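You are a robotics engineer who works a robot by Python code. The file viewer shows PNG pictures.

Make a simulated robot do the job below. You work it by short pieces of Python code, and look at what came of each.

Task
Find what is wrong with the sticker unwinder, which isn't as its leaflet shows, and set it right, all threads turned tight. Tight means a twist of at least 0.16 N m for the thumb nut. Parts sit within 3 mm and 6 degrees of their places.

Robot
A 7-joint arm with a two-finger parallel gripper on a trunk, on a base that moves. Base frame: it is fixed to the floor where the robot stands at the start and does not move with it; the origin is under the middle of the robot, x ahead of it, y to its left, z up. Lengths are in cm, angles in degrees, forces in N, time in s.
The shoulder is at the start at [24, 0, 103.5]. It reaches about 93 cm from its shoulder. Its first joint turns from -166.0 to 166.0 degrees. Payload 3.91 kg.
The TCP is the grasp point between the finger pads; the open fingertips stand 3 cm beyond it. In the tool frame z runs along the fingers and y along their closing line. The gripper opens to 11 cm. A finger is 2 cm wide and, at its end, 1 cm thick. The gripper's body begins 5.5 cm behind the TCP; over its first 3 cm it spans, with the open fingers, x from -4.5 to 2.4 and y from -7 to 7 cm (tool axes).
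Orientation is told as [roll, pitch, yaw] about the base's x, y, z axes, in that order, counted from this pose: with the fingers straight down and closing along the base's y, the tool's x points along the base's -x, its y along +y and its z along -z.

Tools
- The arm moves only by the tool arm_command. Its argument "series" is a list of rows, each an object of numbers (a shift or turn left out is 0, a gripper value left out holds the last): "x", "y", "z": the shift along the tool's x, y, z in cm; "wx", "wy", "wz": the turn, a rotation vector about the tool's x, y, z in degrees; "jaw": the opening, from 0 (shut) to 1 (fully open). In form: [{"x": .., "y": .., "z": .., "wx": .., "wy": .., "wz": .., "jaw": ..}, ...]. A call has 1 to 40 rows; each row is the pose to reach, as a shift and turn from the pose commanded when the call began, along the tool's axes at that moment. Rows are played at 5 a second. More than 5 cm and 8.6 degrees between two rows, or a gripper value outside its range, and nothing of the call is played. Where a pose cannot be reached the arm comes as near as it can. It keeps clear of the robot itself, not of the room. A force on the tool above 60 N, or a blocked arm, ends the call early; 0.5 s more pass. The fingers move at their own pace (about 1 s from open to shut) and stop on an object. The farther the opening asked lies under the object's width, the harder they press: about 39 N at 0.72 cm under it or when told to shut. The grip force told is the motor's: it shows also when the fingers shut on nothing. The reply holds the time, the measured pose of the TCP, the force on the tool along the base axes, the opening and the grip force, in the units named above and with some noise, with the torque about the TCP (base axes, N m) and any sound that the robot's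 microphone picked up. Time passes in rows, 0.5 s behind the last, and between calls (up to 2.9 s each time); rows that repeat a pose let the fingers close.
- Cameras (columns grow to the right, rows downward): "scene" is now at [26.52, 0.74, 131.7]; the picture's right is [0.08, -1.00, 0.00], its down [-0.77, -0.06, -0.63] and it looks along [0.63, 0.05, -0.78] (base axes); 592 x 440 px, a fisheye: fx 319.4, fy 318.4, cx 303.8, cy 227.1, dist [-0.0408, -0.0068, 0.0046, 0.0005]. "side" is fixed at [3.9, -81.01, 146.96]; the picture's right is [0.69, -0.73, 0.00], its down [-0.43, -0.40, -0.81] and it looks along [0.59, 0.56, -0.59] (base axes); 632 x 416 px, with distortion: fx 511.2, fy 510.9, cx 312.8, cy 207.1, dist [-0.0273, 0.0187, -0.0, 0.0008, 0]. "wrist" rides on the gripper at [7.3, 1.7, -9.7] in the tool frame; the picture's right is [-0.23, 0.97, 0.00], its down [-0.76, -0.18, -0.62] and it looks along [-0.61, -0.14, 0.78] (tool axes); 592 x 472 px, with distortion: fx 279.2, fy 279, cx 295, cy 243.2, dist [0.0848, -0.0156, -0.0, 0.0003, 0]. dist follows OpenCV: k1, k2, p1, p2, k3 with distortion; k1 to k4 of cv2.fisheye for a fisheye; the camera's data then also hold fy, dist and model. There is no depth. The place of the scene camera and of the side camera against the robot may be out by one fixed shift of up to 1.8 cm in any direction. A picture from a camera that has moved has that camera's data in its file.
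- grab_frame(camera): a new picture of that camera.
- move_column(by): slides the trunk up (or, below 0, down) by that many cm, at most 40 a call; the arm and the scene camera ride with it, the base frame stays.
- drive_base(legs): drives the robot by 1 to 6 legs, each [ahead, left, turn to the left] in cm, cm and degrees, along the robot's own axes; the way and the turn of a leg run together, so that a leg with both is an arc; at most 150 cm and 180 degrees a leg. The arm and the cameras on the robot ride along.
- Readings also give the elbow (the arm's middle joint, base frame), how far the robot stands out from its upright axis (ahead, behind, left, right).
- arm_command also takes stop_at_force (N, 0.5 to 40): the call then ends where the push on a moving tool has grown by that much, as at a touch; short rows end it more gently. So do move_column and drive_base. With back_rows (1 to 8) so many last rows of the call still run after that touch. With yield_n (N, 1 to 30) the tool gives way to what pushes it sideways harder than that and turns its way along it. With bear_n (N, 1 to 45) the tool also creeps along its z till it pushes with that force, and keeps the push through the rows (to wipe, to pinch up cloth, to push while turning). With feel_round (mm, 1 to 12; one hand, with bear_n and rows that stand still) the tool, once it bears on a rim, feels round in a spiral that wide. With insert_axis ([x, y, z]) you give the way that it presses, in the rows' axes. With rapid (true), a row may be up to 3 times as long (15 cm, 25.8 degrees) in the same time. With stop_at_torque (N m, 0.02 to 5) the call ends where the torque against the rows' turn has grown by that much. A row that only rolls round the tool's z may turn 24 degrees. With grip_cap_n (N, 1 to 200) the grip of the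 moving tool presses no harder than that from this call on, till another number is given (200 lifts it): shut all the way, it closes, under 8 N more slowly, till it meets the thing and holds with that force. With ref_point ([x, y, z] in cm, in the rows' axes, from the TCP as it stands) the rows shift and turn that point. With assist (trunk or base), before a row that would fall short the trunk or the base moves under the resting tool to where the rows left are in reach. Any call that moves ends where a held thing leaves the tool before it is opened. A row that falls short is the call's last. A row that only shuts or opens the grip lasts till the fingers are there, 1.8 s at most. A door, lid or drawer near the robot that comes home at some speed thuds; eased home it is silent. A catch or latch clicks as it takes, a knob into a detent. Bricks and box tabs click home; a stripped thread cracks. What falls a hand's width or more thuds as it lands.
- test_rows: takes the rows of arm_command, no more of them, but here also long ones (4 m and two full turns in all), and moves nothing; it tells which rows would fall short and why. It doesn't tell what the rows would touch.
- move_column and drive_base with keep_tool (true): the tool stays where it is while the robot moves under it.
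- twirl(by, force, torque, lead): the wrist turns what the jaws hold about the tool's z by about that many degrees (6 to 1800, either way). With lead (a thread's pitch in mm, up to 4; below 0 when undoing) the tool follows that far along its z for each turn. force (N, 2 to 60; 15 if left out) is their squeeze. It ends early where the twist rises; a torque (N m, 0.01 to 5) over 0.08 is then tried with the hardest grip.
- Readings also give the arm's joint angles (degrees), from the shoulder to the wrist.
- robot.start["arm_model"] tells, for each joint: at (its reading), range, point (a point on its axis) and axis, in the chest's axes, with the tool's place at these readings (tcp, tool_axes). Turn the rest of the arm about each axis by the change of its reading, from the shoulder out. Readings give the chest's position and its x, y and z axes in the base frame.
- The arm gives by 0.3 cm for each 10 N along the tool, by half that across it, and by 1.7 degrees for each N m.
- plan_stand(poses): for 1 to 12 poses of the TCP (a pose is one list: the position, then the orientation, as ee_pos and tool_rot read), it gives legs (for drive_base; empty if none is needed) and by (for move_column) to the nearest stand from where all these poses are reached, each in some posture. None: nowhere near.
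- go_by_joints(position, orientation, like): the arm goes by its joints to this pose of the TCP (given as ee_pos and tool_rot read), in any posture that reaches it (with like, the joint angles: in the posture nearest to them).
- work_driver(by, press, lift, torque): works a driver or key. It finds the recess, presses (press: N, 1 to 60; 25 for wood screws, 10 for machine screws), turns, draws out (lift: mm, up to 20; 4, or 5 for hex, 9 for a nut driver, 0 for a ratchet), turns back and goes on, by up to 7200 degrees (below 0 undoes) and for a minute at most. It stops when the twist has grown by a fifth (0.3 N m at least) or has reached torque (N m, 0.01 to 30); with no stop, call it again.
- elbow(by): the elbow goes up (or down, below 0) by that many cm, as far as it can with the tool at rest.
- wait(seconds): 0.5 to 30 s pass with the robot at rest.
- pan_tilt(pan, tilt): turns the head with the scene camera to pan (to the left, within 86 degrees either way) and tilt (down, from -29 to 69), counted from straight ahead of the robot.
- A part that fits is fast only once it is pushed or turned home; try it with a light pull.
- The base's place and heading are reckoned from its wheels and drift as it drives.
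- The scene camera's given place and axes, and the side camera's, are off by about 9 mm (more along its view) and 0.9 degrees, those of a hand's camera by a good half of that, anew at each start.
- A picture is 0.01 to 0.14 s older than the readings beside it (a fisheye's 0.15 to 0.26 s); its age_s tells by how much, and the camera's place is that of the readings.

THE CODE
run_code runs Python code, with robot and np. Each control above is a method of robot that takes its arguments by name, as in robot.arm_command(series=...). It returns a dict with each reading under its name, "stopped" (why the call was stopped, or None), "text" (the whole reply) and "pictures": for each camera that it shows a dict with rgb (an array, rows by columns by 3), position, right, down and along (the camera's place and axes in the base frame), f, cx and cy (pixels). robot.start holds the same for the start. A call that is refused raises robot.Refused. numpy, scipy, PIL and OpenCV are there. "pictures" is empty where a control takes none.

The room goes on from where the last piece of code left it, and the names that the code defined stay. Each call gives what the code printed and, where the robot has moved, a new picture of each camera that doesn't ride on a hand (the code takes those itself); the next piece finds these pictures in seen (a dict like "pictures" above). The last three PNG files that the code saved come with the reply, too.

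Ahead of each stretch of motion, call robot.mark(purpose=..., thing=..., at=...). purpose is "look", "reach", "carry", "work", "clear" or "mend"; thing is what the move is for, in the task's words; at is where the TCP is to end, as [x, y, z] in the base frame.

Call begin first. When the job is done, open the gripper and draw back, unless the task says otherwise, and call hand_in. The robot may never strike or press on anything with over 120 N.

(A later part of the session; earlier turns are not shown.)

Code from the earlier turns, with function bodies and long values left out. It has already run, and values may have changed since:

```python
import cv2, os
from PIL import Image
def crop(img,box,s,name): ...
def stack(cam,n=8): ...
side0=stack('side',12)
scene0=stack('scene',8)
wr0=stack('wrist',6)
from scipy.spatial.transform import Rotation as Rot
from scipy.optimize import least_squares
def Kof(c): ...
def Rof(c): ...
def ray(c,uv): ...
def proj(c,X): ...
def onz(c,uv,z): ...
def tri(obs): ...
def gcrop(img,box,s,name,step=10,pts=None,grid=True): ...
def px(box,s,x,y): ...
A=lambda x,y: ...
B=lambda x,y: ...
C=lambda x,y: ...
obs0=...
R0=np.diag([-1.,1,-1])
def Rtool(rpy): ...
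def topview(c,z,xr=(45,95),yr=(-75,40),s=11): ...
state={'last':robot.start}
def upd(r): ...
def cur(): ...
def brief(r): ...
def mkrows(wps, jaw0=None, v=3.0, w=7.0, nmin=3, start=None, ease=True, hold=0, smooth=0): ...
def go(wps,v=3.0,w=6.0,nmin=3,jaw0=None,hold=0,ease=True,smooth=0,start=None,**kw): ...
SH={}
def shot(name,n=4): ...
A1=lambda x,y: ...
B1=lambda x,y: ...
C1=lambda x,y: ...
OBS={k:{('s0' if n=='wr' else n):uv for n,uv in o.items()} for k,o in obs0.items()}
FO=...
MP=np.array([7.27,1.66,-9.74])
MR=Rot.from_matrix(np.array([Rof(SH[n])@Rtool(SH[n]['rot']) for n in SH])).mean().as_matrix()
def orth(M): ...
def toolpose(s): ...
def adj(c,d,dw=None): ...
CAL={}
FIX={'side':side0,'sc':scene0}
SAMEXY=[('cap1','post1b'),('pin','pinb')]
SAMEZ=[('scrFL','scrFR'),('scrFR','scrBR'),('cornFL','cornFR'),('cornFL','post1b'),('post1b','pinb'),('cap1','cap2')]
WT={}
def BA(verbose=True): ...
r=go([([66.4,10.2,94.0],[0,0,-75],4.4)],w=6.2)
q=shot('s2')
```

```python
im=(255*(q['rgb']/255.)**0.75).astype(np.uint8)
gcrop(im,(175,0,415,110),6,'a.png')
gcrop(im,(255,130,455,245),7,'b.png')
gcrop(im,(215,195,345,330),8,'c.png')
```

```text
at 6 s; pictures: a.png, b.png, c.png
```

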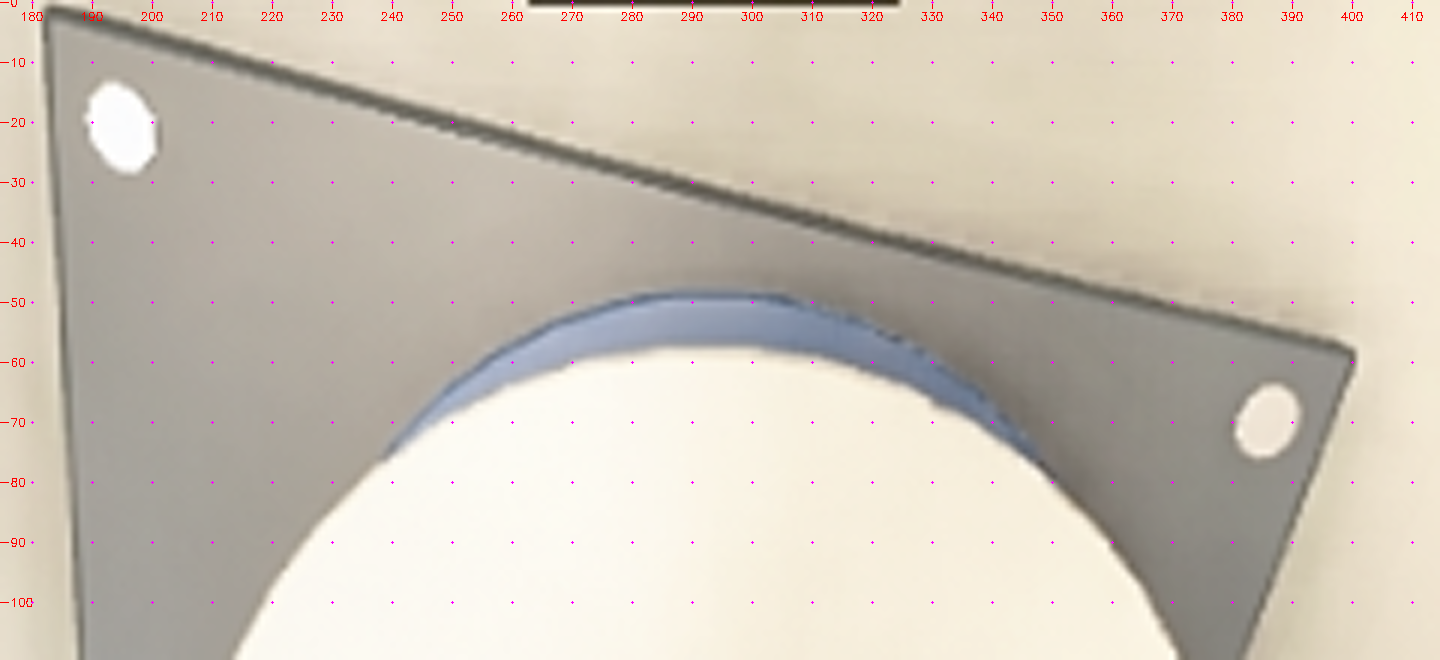

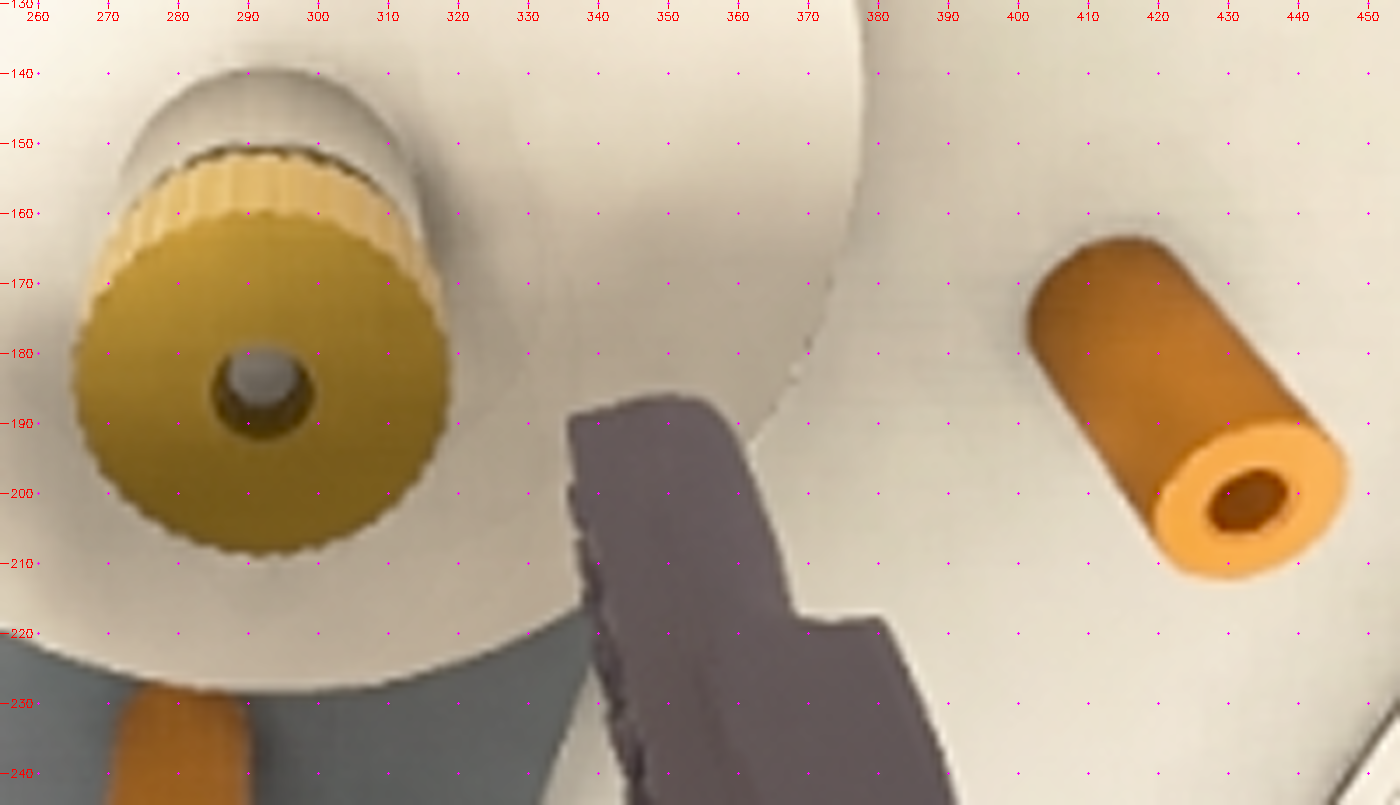

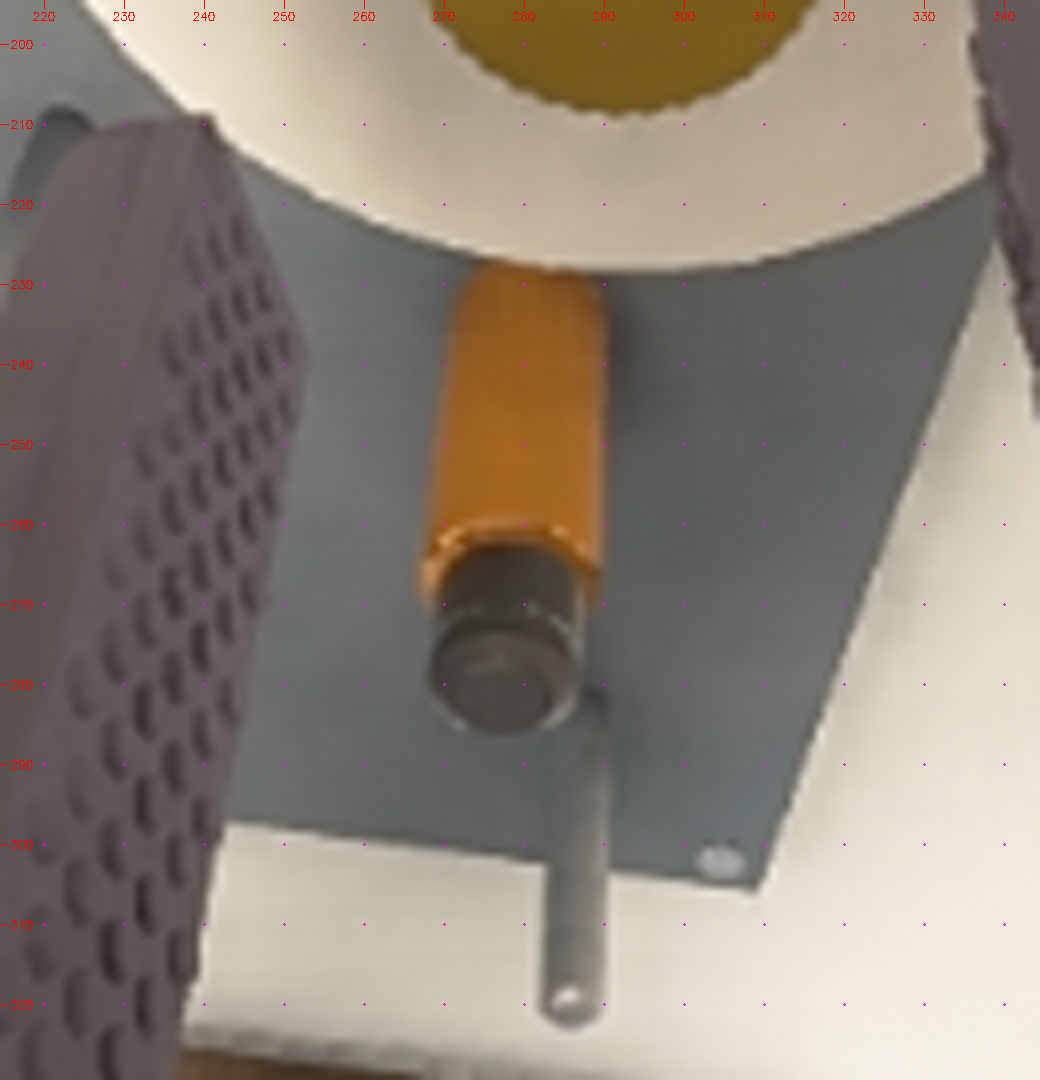

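```python
A2=lambda x,y:px((175,0),6,x,y); B2=lambda x,y:px((255,130),7,x,y); C2=lambda x,y:px((215,195),8,x,y)
OBS['nut']['s2']=B2(263,391); OBS['scrFL']['s2']=A2(122,128); OBS['roller']['s2']=B2(1248,501); OBS['cap2']['s2']=C2(499,692)
OBS['scrBR']['s2']=C2(719,861); OBS['pin']['s2']=C2(571,1003); OBS['cornFL']['s2']=A2(46,20)
FO+=[('s2',1,-1,C2(211,114)),('s2',-1,-1,C2(308,355)),('s2',1,1,B2(567,416))]
BA()
def cam(n): return CAL['cs'][n] if n in CAL['cs'] else adj(SH[n],CAL['w'])
def circ(c,r,z,n=48): 
    a=np.linspace(0,2*np.pi,n,endpoint=False); return np.c_[c[0]+r*np.cos(a),c[1]+r*np.sin(a),np.full(n,z)]
def fitz(c,uvs,xy):
    # circle about a known upright axis: radius and height from rim pixels
    def f(p):
        Q=onz(c,np.array(uvs),p[1]); return np.linalg.norm(Q[:,:2]-xy[:2],axis=1)-p[0]
    s=least_squares(f,[2,84]); return s.x,s.fun
N=CAL['X']['nut']
print('nut top',fitz(cam('s2'),[B2(73,380),B2(451,380),B2(262,556),B2(262,211)],N))
print('disc',fitz(cam('s2'),[A2(710,346),B2(865,60),B2(280,692),(207.8,145)],N))
print('disc',fitz(cam('s1'),[B1(60,680),B1(690,680),B1(375,946),B1(375,405)],N))
print('blue',fitz(cam('s1'),[B1(375,290),B1(93,530),B1(650,520),B1(180,372),B1(560,357)],N))
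print('blue side',fitz(cam('side'),[A(261,390),A(420,460),A(300,440),A(540,300)],N))
print('hub base',fitz(cam('s2'),[B2(265,67),B2(122,175),B2(412,165)],N))
print('scrBL',onz(cam('s2'),A2(1267,421),CAL['X']['scrFL'][2]))
```

```text
wrist [ 0.16 -0.72  0.52  0.17 -0.2   0.23] [0.04 0.06 0.11 0.12 0.12 0.13] 
side [ 0.46  0.4   0.52  0.24 -0.09 -0.87] sc [-0.16  0.51  1.11 -0.15  0.69  0.3 ] fing [0.98 2.96 0.09]
nut [66.46 10.08 87.63] [0.04 0.05 0.12]
scrFL [59.29 16.9  77.19] [0.05 0.06 0.14]
scrFR [ 54.81 -11.03  77.21] [0.07 0.1  0.14]
scrBR [ 68.79 -13.25  77.22] [0.09 0.12 0.14]
roller [78.53  5.88 81.5 ] [0.09 0.08 0.16]
roll [69.14 26.84 80.69] [0.15 0.12 0.22]
cap1 [59.19  1.35 84.48] [0.05 0.06 0.13]
cap2 [65.33 -1.46 84.48] [0.06 0.08 0.13]
pin [66.32 -9.49 83.02] [0.07 0.09 0.14]
post1b [59.17  1.33 77.14] [0.06 0.06 0.14]
pinb [66.32 -9.53 77.17] [0.07 0.09 0.14]
cornFR [ 53.9  -11.67  77.1 ] [0.08 0.1  0.14]
cornFL [58.61 17.78 77.11] [0.06 0.06 0.14]
spool [ 63.03 -66.01  81.46] [0.31 0.32 0.33]
big [('cap2', 's0', [-0.6, 0.9]), ('cornFR', 'sc', [1.2, 0.3])]
nut top (array([ 1.6 , 87.68]), array([ 0.01, -0.  , -0.  , -0.  ]))
disc (array([ 5.81, 83.9 ]), array([ 0.02, -0.01,  0.01, -0.02]))
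disc (array([ 5.83, 83.91]), array([-0.01, -0.01,  0.01,  0.01]))
blue (array([ 5.82, 78.71]), array([ 0.06,  0.03, -0.01, -0.1 ,  0.01]))
blue side (array([ 5.83, 78.63]), array([ 0.06, -0.03,  0.01, -0.04]))
hub base (array([ 1.51, 84.07]), array([-0.  , -0.01,  0.01]))
scrBL [73.33 14.64 77.19]
at 6 s; pictures: none, as the robot has not moved
```

```python
def zat(c,uv,xy,r):
    f=lambda z: np.linalg.norm(onz(c,np.array(uv),z[0])[:2]-xy[:2])-r
    return least_squares(f,[86.]).x[0]
print('knurl bottom',zat(cam('s2'),B2(262,156),N,1.6),zat(cam('s1'),B1(377,711),N,1.6),'hub top',zat(cam('s2'),B2(262,144),N,1.5),zat(cam('s1'),B1(377,700),N,1.5))
MS=[]
def cur():
    p=robot.grab_frame(camera='wrist')['pictures']['wrist']
    r=state['last']; Rt=Rtool(r['tool_rot'])
    if not MS or MS[-1][0]!=r['clock']: MS.append((r['clock'],(p['position']-np.array(r['ee_pos']))@Rt,orth(Rof(p))@Rt))
    return toolpose(p)
def rpy(Rt): return Rot.from_matrix(Rt@R0).as_euler('xyz',degrees=True)
def where():
    p,Rt=cur(); print('tool',p,rpy(Rt)); return p,Rt
where()
```

```text
knurl bottom 86.52871632446052 86.51999681776286 hub top 85.98840637772287 86.01447980426947
tool [66.51 10.09 93.97] [ -0.47  -0.02 -74.91]
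at 6 s; pictures: none, as the robot has not moved
```

```python
robot.mark(purpose='reach',thing='thumb nut',at=[66.46,10.08,89.5])
r=go([([66.46,10.08,89.5],[0,0,-75],4.0)],v=1.5,nmin=5,stop_at_force=8)
where(); q=shot('s3')
crop(q['rgb'],(190,120,400,330),5,'a.png')
```

```text
{'clock': 8.8, 'ee_pos': [66.41, 10.2, 89.47], 'tool_rot': [0.1, 0.1, -75.2], 'contact_force': [-0.5, 0.3, 0.3], 'torque': [-0.01, 0.0, 0.01], 'gripper_width': 3.98, 'grip_force': 0.0, 'joint angles': [45.5, 105.8, -90.0, 116.1, -75.7, 83.1, -35.2], 'stopped': None}
tool [66.51 10.15 89.44] [ -0.07  -0.14 -74.88]
at 9 s; pictures: scene, side, a.png
```

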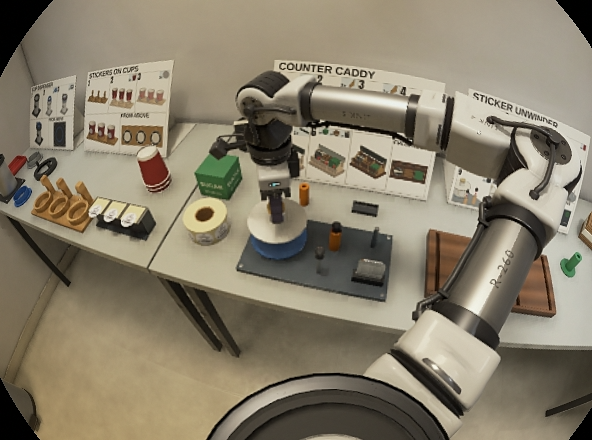

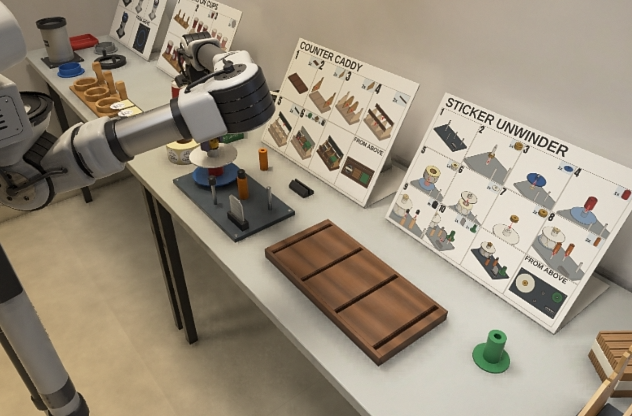

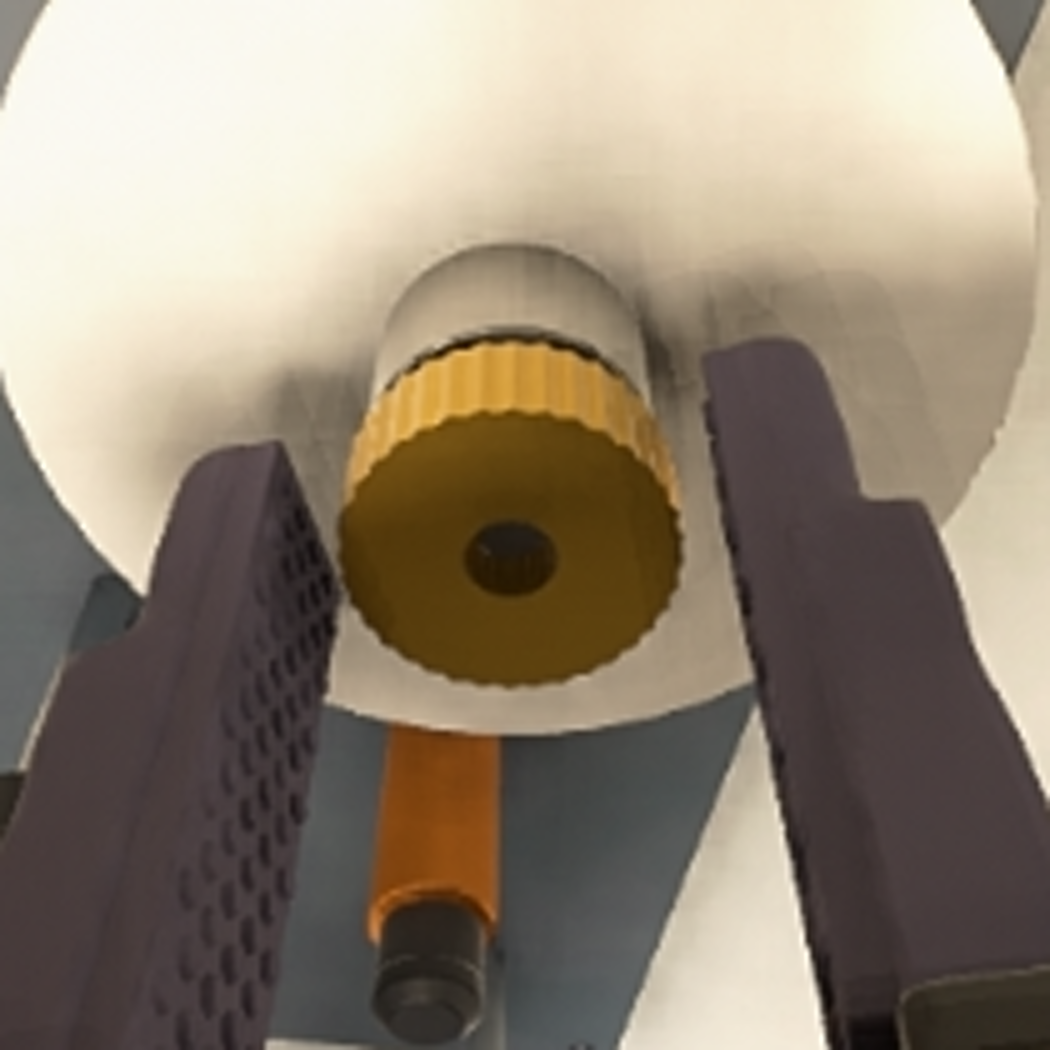

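```python
A3=lambda x,y:px((190,120),5,x,y)
OBS['nut']['s3']=A3(511,558); OBS['cap2']['s3']=A3(425,1011)
FO+=[('s3',1,-1,A3(279,441)),('s3',1,1,A3(702,354))]
BA()
p,Rt=toolpose(q); print('nut in tool',(CAL['X']['nut']-p)@Rt)
print(fitz(cam('s3'),[A3(338,550),A3(684,550),A3(511,688),A3(511,410)],CAL['X']['nut']))
print(zat(cam('s3'),A3(511,339),CAL['X']['nut'],1.6),zat(cam('s3'),A3(511,327),CAL['X']['nut'],1.5),zat(cam('s3'),A3(511,243),CAL['X']['nut'],1.5))
```

```text
wrist [ 0.17 -0.74  0.51  0.22 -0.18  0.2 ] [0.03 0.06 0.11 0.11 0.11 0.13] 
side [ 0.5   0.41  0.41  0.24 -0.1  -0.87] sc [-0.17  0.51  1.07 -0.18  0.66  0.29] fing [0.98 2.96 0.09]
nut [66.49 10.06 87.63] [0.03 0.05 0.11]
scrFL [59.32 16.89 77.18] [0.05 0.05 0.13]
scrFR [ 54.83 -11.06  77.2 ] [0.07 0.09 0.13]
scrBR [ 68.82 -13.3   77.21] [0.08 0.12 0.13]
roller [78.58  5.86 81.5 ] [0.08 0.08 0.15]
roll [69.19 26.83 80.69] [0.15 0.11 0.21]
cap1 [59.21  1.33 84.46] [0.05 0.06 0.12]
cap2 [65.39 -1.49 84.46] [0.05 0.08 0.12]
pin [66.35 -9.53 83.02] [0.06 0.09 0.13]
post1b [59.2   1.31 77.13] [0.05 0.06 0.13]
pinb [66.36 -9.57 77.16] [0.07 0.09 0.13]
cornFR [ 53.92 -11.71  77.09] [0.07 0.1  0.13]
cornFL [58.65 17.77 77.1 ] [0.05 0.05 0.13]
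spool [ 63.04 -66.11  81.47] [0.3  0.31 0.33]
big [('cap2', 's0', [-0.5, 1.0]), ('cornFR', 'sc', [1.2, 0.3])]
nut in tool [-0.08 -0.04  1.81]
(array([ 1.62, 87.66]), array([-0.  ,  0.01, -0.  , -0.  ]))
86.31861506078383 85.87963865708082 83.93966444364581
at 9 s; pictures: none, as the robot has not moved
```

```python
N=CAL['X']['nut'].copy()
robot.mark(purpose='work',thing='thumb nut',at=[N[0],N[1],89.7])
r=go([([N[0],N[1],89.45],[0,0,-75],2.7)],nmin=2,hold=2)
where()
r=upd(robot.twirl(by=-720,force=25,lead=-1.25)); print(r['text'])
where(); q=shot('s4')
crop(q['rgb'],(190,120,400,330),5,'a.png')
```

```text
{'clock': 9.7, 'ee_pos': [66.41, 10.2, 89.47], 'tool_rot': [0.4, 0.0, -75.4], 'contact_force': [0.3, 3.3, -0.1], 'torque': [0.02, 0.0, -0.04], 'gripper_width': 3.11, 'grip_force': 22.4, 'joint angles': [45.7, 105.9, -89.9, 116.3, -75.9, 82.9, -34.7], 'stopped': None}
tool [66.43 10.17 89.54] [  0.17  -0.21 -75.42]
clock: 77.5
ee_pos: [66.43, 10.22, 89.59]
tool_rot: [0.9, 0.6, -76.4]
contact_force: [-0.3, 0.5, 0.0]
mean force: [-0.01, -0.13, -0.01]
torque: [0.01, -0.01, -0.03]
gripper_width: 4.81
grip_force: 0.0
joint angles: [46.2, 105.5, -89.3, 116.7, -76.2, 82.7, -33.8]
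elbow: [50.53, -22.73, 112.86]
trunk travel left (down, up): [-55.0, 13.3]
robot x, y, heading: [0.12, -0.04, -0.0]
stands out: [72.3, 34.0, 34.0, 34.0]
chest position: [13.97, 0.07, 103.5]
chest axes: [[1.0, 0.0, 0.0], [0.0, 1.0, 0.0], [0.0, 0.0, 1.0]]
head pan, tilt: [4.5, 50.9]
fingers rolled: -720.0
strokes: 7
tool [66.4  10.11 89.61] [  0.88   0.41 -76.31]
at 78 s; pictures: scene, side, a.png
```

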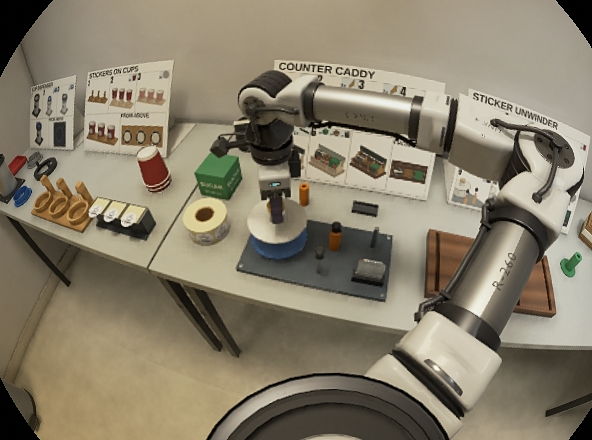

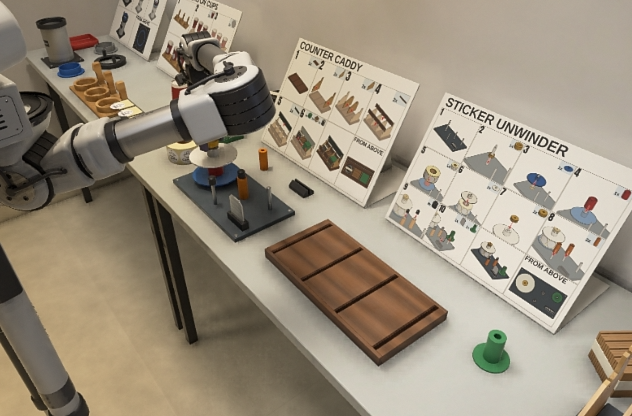

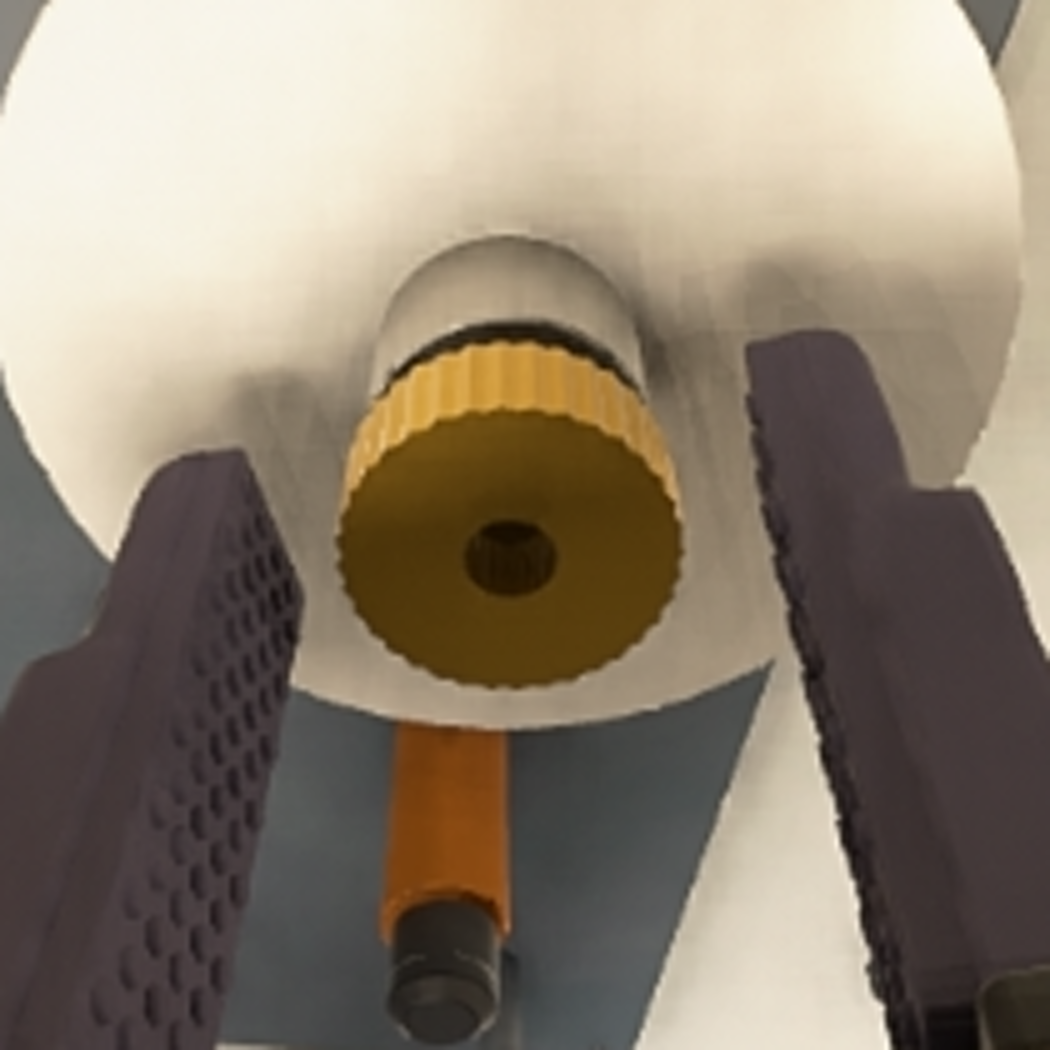

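```python
print(fitz(cam('s4'),[A3(336,550),A3(685,550),A3(511,689),A3(511,409)],N))
print('knurl bottom',zat(cam('s4'),A3(511,342),N,1.6),'hub top',zat(cam('s4'),A3(511,319),N,1.5),'hub base',zat(cam('s4'),A3(511,235),N,1.5))
print('spindle top',zat(cam('s2'),B2(263,377),N,0.0),zat(cam('s3'),A3(511,528),N,0.0))
for a in (180,200,-120,-130):
    n=int(abs(a)/20)+1
    print(a,robot.test_rows(series=[dict(wz=a*(i+1)/n) for i in range(n)])['text'])
```

```text
(array([ 1.62, 87.88]), array([ 0.07, -0.04, -0.01, -0.01]))
knurl bottom 86.60212361609898 hub top 85.9171211923677 hub base 83.88026902619752
spindle top 87.34565139029911 87.14195094483716
180 every row is in reach
200 every row is in reach
-120 every row is in reach
-130 every row is in reach
at 78 s; pictures: scene, side
```

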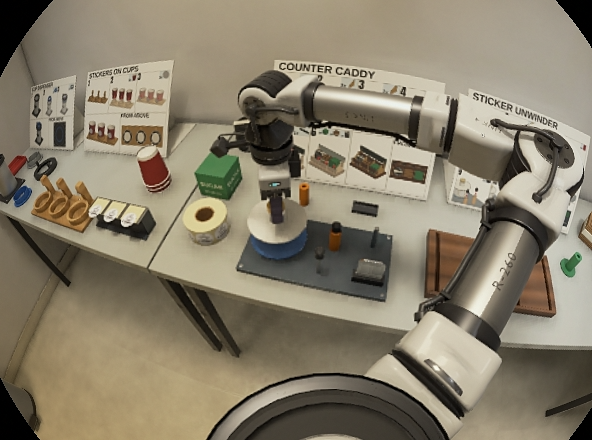

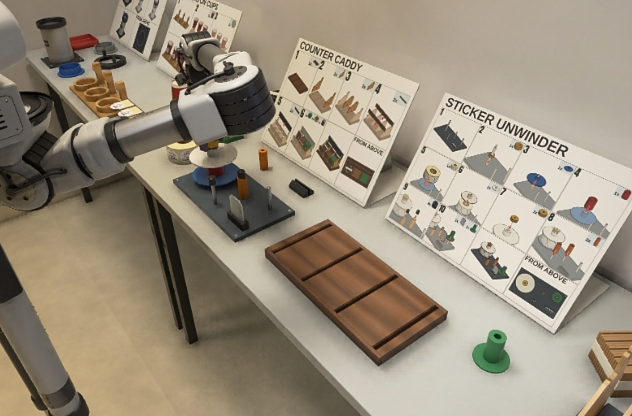

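```python
def rowof(d,Rr,jaw):
    rv=np.degrees(Rr.as_rotvec()); return dict(x=float(d[0]),y=float(d[1]),z=float(d[2]),wx=float(rv[0]),wy=float(rv[1]),wz=float(rv[2]),jaw=float(jaw/11))
def Rz(a): return Rot.from_euler('z',a,degrees=True)
def prof(total,step=23.5):
    n=int(np.ceil(abs(total)/step))+1
    w=np.ones(n); w[0]=w[-1]=0.5
    return np.cumsum(w)/w.sum()
def stroke(back,turn,dz0=0.0,pull=0.1,corr=None,opening=4.1,shut=2.8,**kw):
    # open, wind back, shut, turn following the pitch
    d=np.array([0,0,dz0]); Rc=Rot.identity()
    if corr is not None: d=d+corr[0]; Rc=corr[1]
    rows=[rowof(d,Rc,opening)]
    for f in prof(back): rows.append(rowof(d,Rc*Rz(back*f),opening))
    rows.append(rowof(d,Rc*Rz(back),shut))
    for f in prof(turn): rows.append(rowof(d+np.array([0,0,(turn/360*0.125-pull)*f]),Rc*Rz(back+turn*f),shut))
    rows+=[rows[-1]]*3
    r=upd(robot.arm_command(series=rows,**kw)); brief(r); print('mean',r.get('mean force')); return r
p,Rt=cur()
Rw=Rtool([0,0,rpy(Rt)[2]])
corr=((np.array([N[0],N[1],89.7])-p)@Rt,Rot.from_rotvec(0.8*Rot.from_matrix(Rt.T@Rw).as_rotvec()))
robot.mark(purpose='work',thing='thumb nut',at=[N[0],N[1],90.4])
try:
    r=stroke(180,-300,corr=corr)
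    where()
except robot.Refused as e: print('refused',e)
```

```text
{'clock': 84.0, 'ee_pos': [66.48, 10.1, 89.91], 'tool_rot': [0.2, -0.1, 44.1], 'contact_force': [-4.2, -1.4, -1.2], 'torque': [0.02, 0.15, -0.03], 'gripper_width': 3.11, 'grip_force': 15.0, 'joint angles': [44.5, 91.8, -79.9, 115.9, -83.8, 98.0, -152.0], 'stopped': None}
mean [-3.34, -0.67, -1.57]
tool [66.34 10.14 90.  ] [ 0.19 -0.27 44.21]
at 84 s; pictures: scene, side
```

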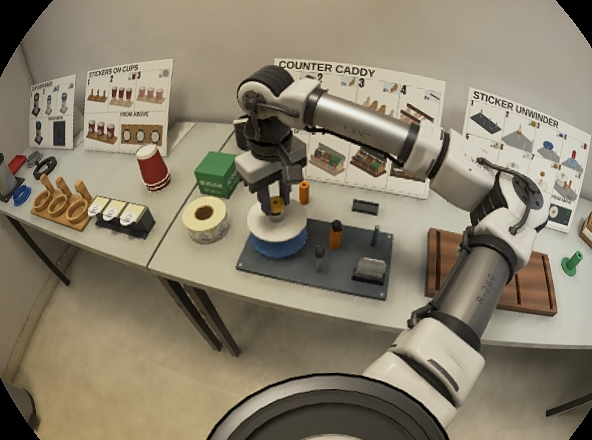

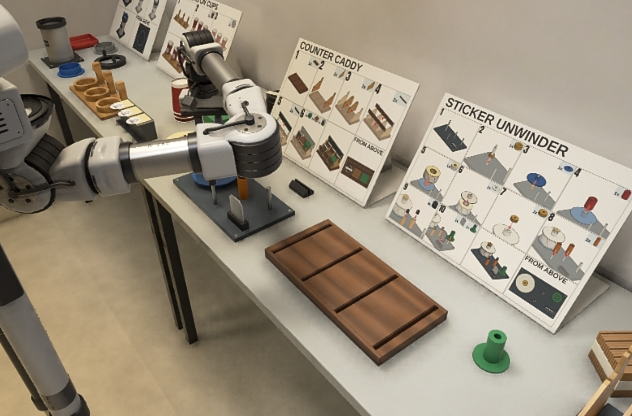

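```python
print(r['elbow'])
turned=720+300
def nutz(name):
    q=shot(name,3); return q
q=nutz('s5'); ims=[cv2.resize(q['rgb'][140:290,220:370],None,fx=4,fy=4,interpolation=cv2.INTER_CUBIC)]
lastpull=0.1
for i in range(2):
    r=stroke(290 if i==0 else 280,-280,dz0=lastpull+ (0.05 if i==0 else 0),pull=0.15); lastpull=0.15; turned+=280
    print('elbow',r['elbow'],'turned',turned); where()
    q=nutz('s6_%d'%i); ims.append(cv2.resize(q['rgb'][140:290,220:370],None,fx=4,fy=4,interpolation=cv2.INTER_CUBIC))
    if r['stopped'] or r['mean force'][2]>-1.0: break
Image.fromarray(np.hstack(ims)).save('a.png')
```

```text
[52.19, -22.49, 104.75]
{'clock': 91.1, 'ee_pos': [66.49, 10.11, 89.92], 'tool_rot': [0.4, 0.1, 33.9], 'contact_force': [-3.9, -1.7, -3.0], 'torque': [-0.01, 0.03, -0.06], 'gripper_width': 3.13, 'grip_force': 18.7, 'joint angles': [44.1, 88.9, -79.9, 116.0, -86.3, 99.4, -141.7], 'stopped': None}
mean [-4.16, -0.82, -3.46]
elbow [52.27, -22.83, 104.39] turned 1300
tool [66.35 10.05 89.86] [ 0.17 -0.11 33.95]
{'clock': 98.2, 'ee_pos': [66.45, 10.14, 90.07], 'tool_rot': [0.4, -0.1, 33.9], 'contact_force': [-3.3, 2.0, -1.1], 'torque': [0.05, 0.1, -0.01], 'gripper_width': 3.13, 'grip_force': 15.1, 'joint angles': [44.6, 91.4, -81.0, 115.9, -84.5, 97.2, -142.1], 'stopped': None}
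mean [-3.35, 1.75, -0.77]
elbow [52.17, -22.99, 105.61] turned 1580
tool [66.41  9.98 90.12] [ 0.32 -0.2  34.05]
at 98 s; pictures: scene, side, a.png
```

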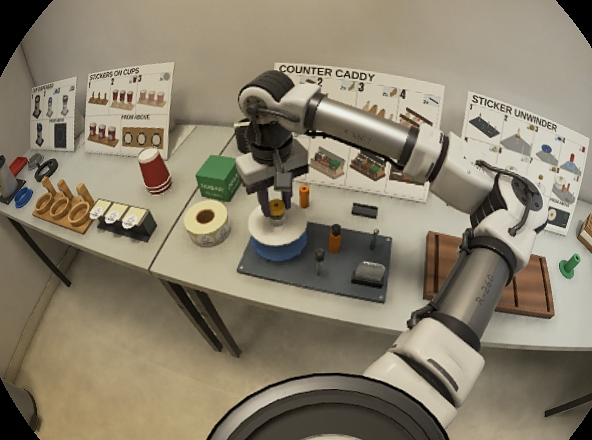

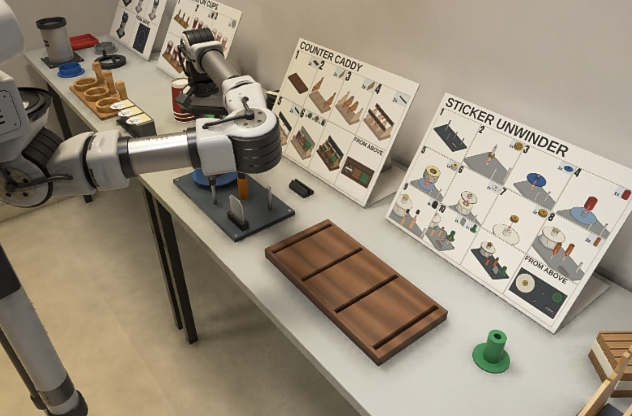

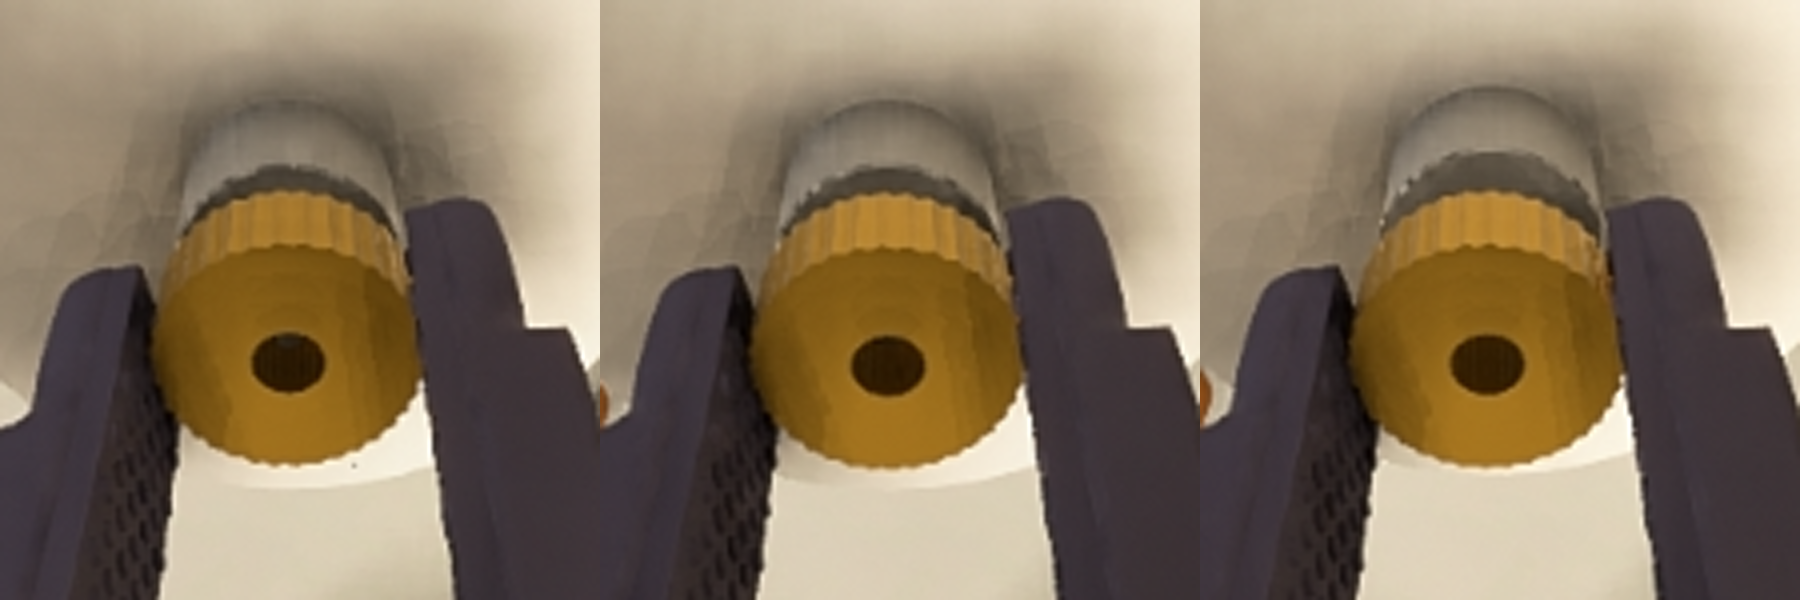

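```python
print('table z?',tri([(cam('s0'),B(1122,452)),(cam('sc'),C(330,150))]), tri([(cam('s0'),B(986,636)),(cam('s1'),B1(768,1121)),(cam('side'),A(745,150))]))
print('roller base',zat(cam('s2'),B2(1085,244),CAL['X']['roller'],1.0), fitz(cam('s2'),[B2(1153,520),B2(1347,475),B2(1225,578),B2(1280,421)],CAL['X']['roller']))
RL=CAL['X']['roll']
pts=onz(cam('s1'),[C1(934,360),C1(720,181),C1(400,301),C1(278,480),C1(560,733),C1(800,620),C1(880,230)],RL[2])
def fitc(P):
    s=least_squares(lambda p:np.linalg.norm(P[:,:2]-p[:2],axis=1)-p[2],[*P[:,:2].mean(0),1]); return s.x,s.fun
print('roll outer',fitc(pts))
print('roll hole',fitc(onz(cam('s1'),[C1(452,520),C1(713,440),C1(630,373),C1(540,589),C1(520,411),C1(660,543)],RL[2])))
Image.fromarray(np.hstack([topview(cam(n),76.1,xr=(50,95),yr=(-15,40),s=14) for n in('s1','sc')])).save('a.png')
```

```text
table z? (array([78.39, 24.1 , 75.79]), [array([-0. ,  0.3]), array([-0.1,  0.3])]) (array([87.96, 17.11, 76.07]), [array([ 0.3, -0. ]), array([-0.4,  0.1]), array([-0., -0.])])
roller base 75.8489278533086 (array([ 1.09, 81.51]), array([-0.,  0., -0.,  0.]))
roll outer (array([69.3 , 26.86,  5.08]), array([-0.06, -0.02,  0.05, -0.03, -0.02,  0.05,  0.03]))
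roll hole (array([69.22, 26.79,  1.97]), array([ 0.01, -0.  ,  0.01, -0.01, -0.01,  0.01]))
at 98 s; pictures: a.png
```

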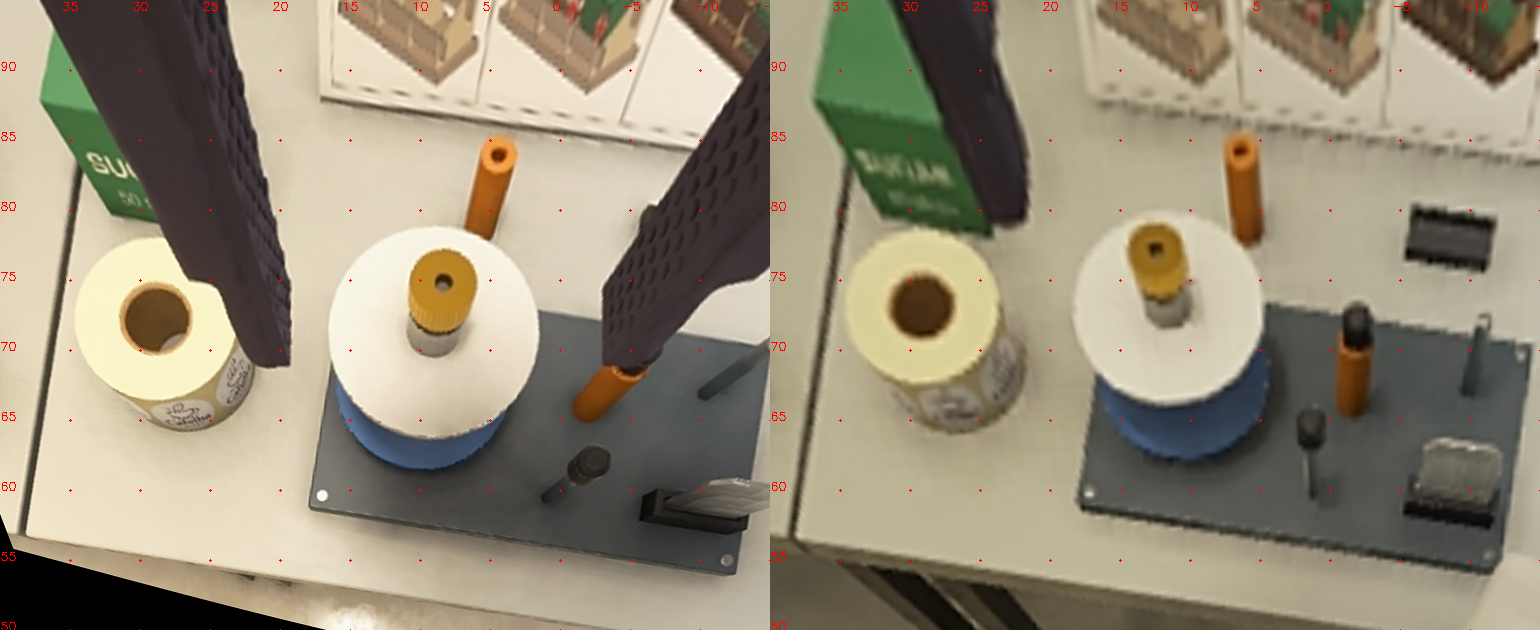

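```python
TZ=76.0
robot.mark(purpose='carry',thing='thumb nut',at=[60,22.5,79.4])
p,Rt=cur()
r=go([(p+[0,0,2.0],None,None)],v=0.4,nmin=5,stop_at_force=6)
print(r['text']); where(); q=shot('s7')
crop(q['rgb'],(190,120,400,330),5,'a.png')
```

```text
{'clock': 99.9, 'ee_pos': [66.46, 10.16, 92.08], 'tool_rot': [0.2, 0.0, 33.6], 'contact_force': [-0.8, 0.3, -0.5], 'torque': [-0.01, -0.01, 0.0], 'gripper_width': 3.13, 'grip_force': 15.6, 'joint angles': [44.2, 92.9, -79.0, 115.3, -82.5, 98.4, -141.6], 'stopped': None}
clock: 99.9
ee_pos: [66.46, 10.16, 92.08]
tool_rot: [0.2, 0.0, 33.6]
contact_force: [-0.8, 0.3, -0.5]
torque: [-0.01, -0.01, 0.0]
gripper_width: 3.13
grip_force: 15.6
joint angles: [44.2, 92.9, -79.0, 115.3, -82.5, 98.4, -141.6]
elbow: [52.22, -22.54, 106.64]
joints allow a turn about the tool's z of: [320.0, -30.0]
trunk travel left (down, up): [-55.7, 12.5]
robot x, y, heading: [0.12, -0.04, -0.0]
stands out: [71.6, 34.0, 34.0, 34.0]
chest position: [13.98, -0.01, 104.11]
chest axes: [[1.0, 0.0, -0.0001], [0.0, 1.0, 0.0], [0.0001, 0.0, 1.0]]
head pan, tilt: [4.5, 50.9]
tool [66.57 10.08 92.04] [ 0.07 -0.34 33.63]
at 100 s; pictures: scene, side, a.png
```

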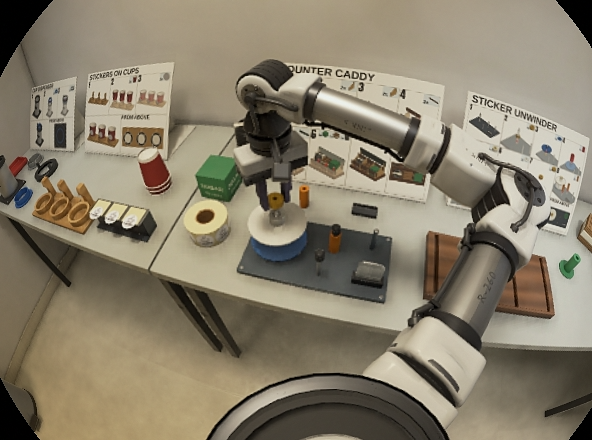

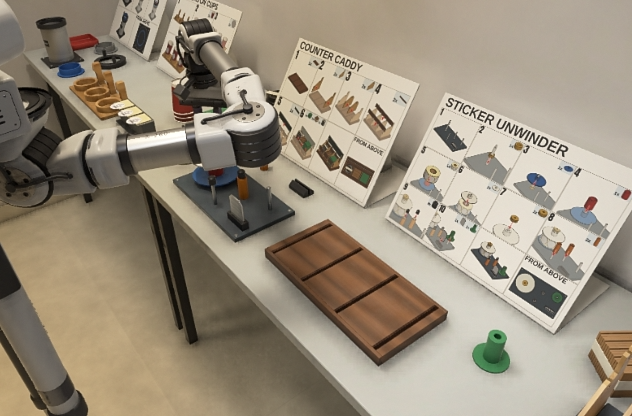

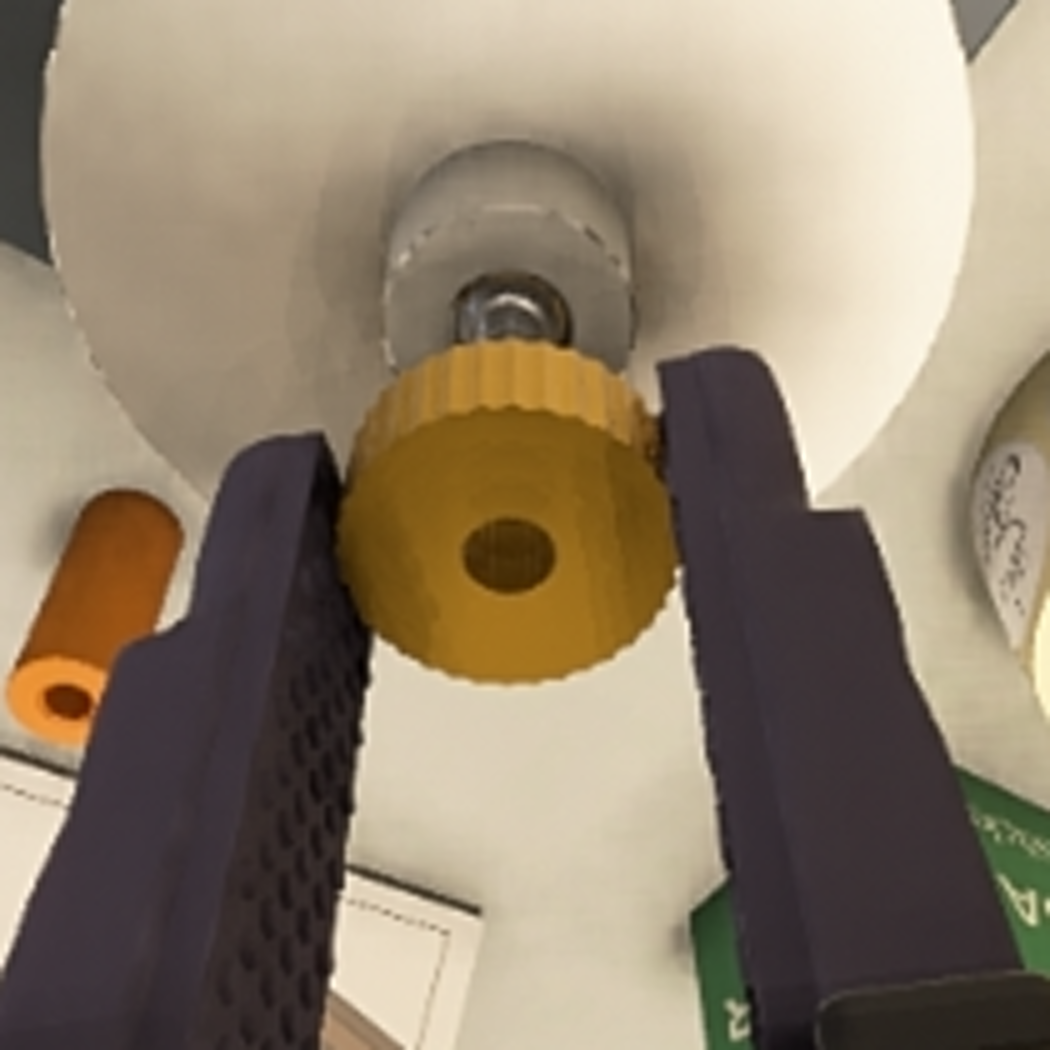

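```python
robot.mark(purpose='carry',thing='thumb nut',at=[60,22.5,79.4])
r=go([([60.6,21.3,91.5],[0,0,5],None),([60,22.5,86],[0,0,0],None),([60,22.5,80.6],[0,0,0],None)],smooth=0.8)
p,Rt=where()
r=go([([60,22.5,78.9],[0,0,0],None)],v=0.2,ease=False,stop_at_force=2.5)
p,Rt=where(); q=shot('s8')
crop(q['rgb'],(0,0,592,472),2,'a.png')
```

```text
{'clock': 102.7, 'ee_pos': [59.84, 22.39, 80.69], 'tool_rot': [-0.1, 0.3, 0.0], 'contact_force': [-0.8, 0.9, -0.9], 'torque': [-0.02, 0.0, 0.0], 'gripper_width': 3.13, 'grip_force': 14.7, 'joint angles': [27.6, 90.5, -93.3, 119.4, -90.9, 86.9, -88.4], 'stopped': None}
tool [59.86 22.51 80.83] [-0.13  0.11  0.28]
{'clock': 105.1, 'ee_pos': [60.01, 22.61, 79.32], 'tool_rot': [-0.1, 0.1, -0.2], 'contact_force': [-1.4, 1.3, 0.5], 'torque': [0.03, 0.03, 0.0], 'gripper_width': 3.13, 'grip_force': 15.4, 'joint angles': [27.2, 89.6, -95.1, 118.9, -92.8, 85.8, -88.1], 'stopped': "stopped in row 9: the force on the tool changed by as much as was asked; the commanded pose now lies on the row's line, as far along as the tool got"}
tool [60.03 22.63 79.33] [-0.17 -0.12 -0.  ]
at 105 s; pictures: scene, side, a.png
```

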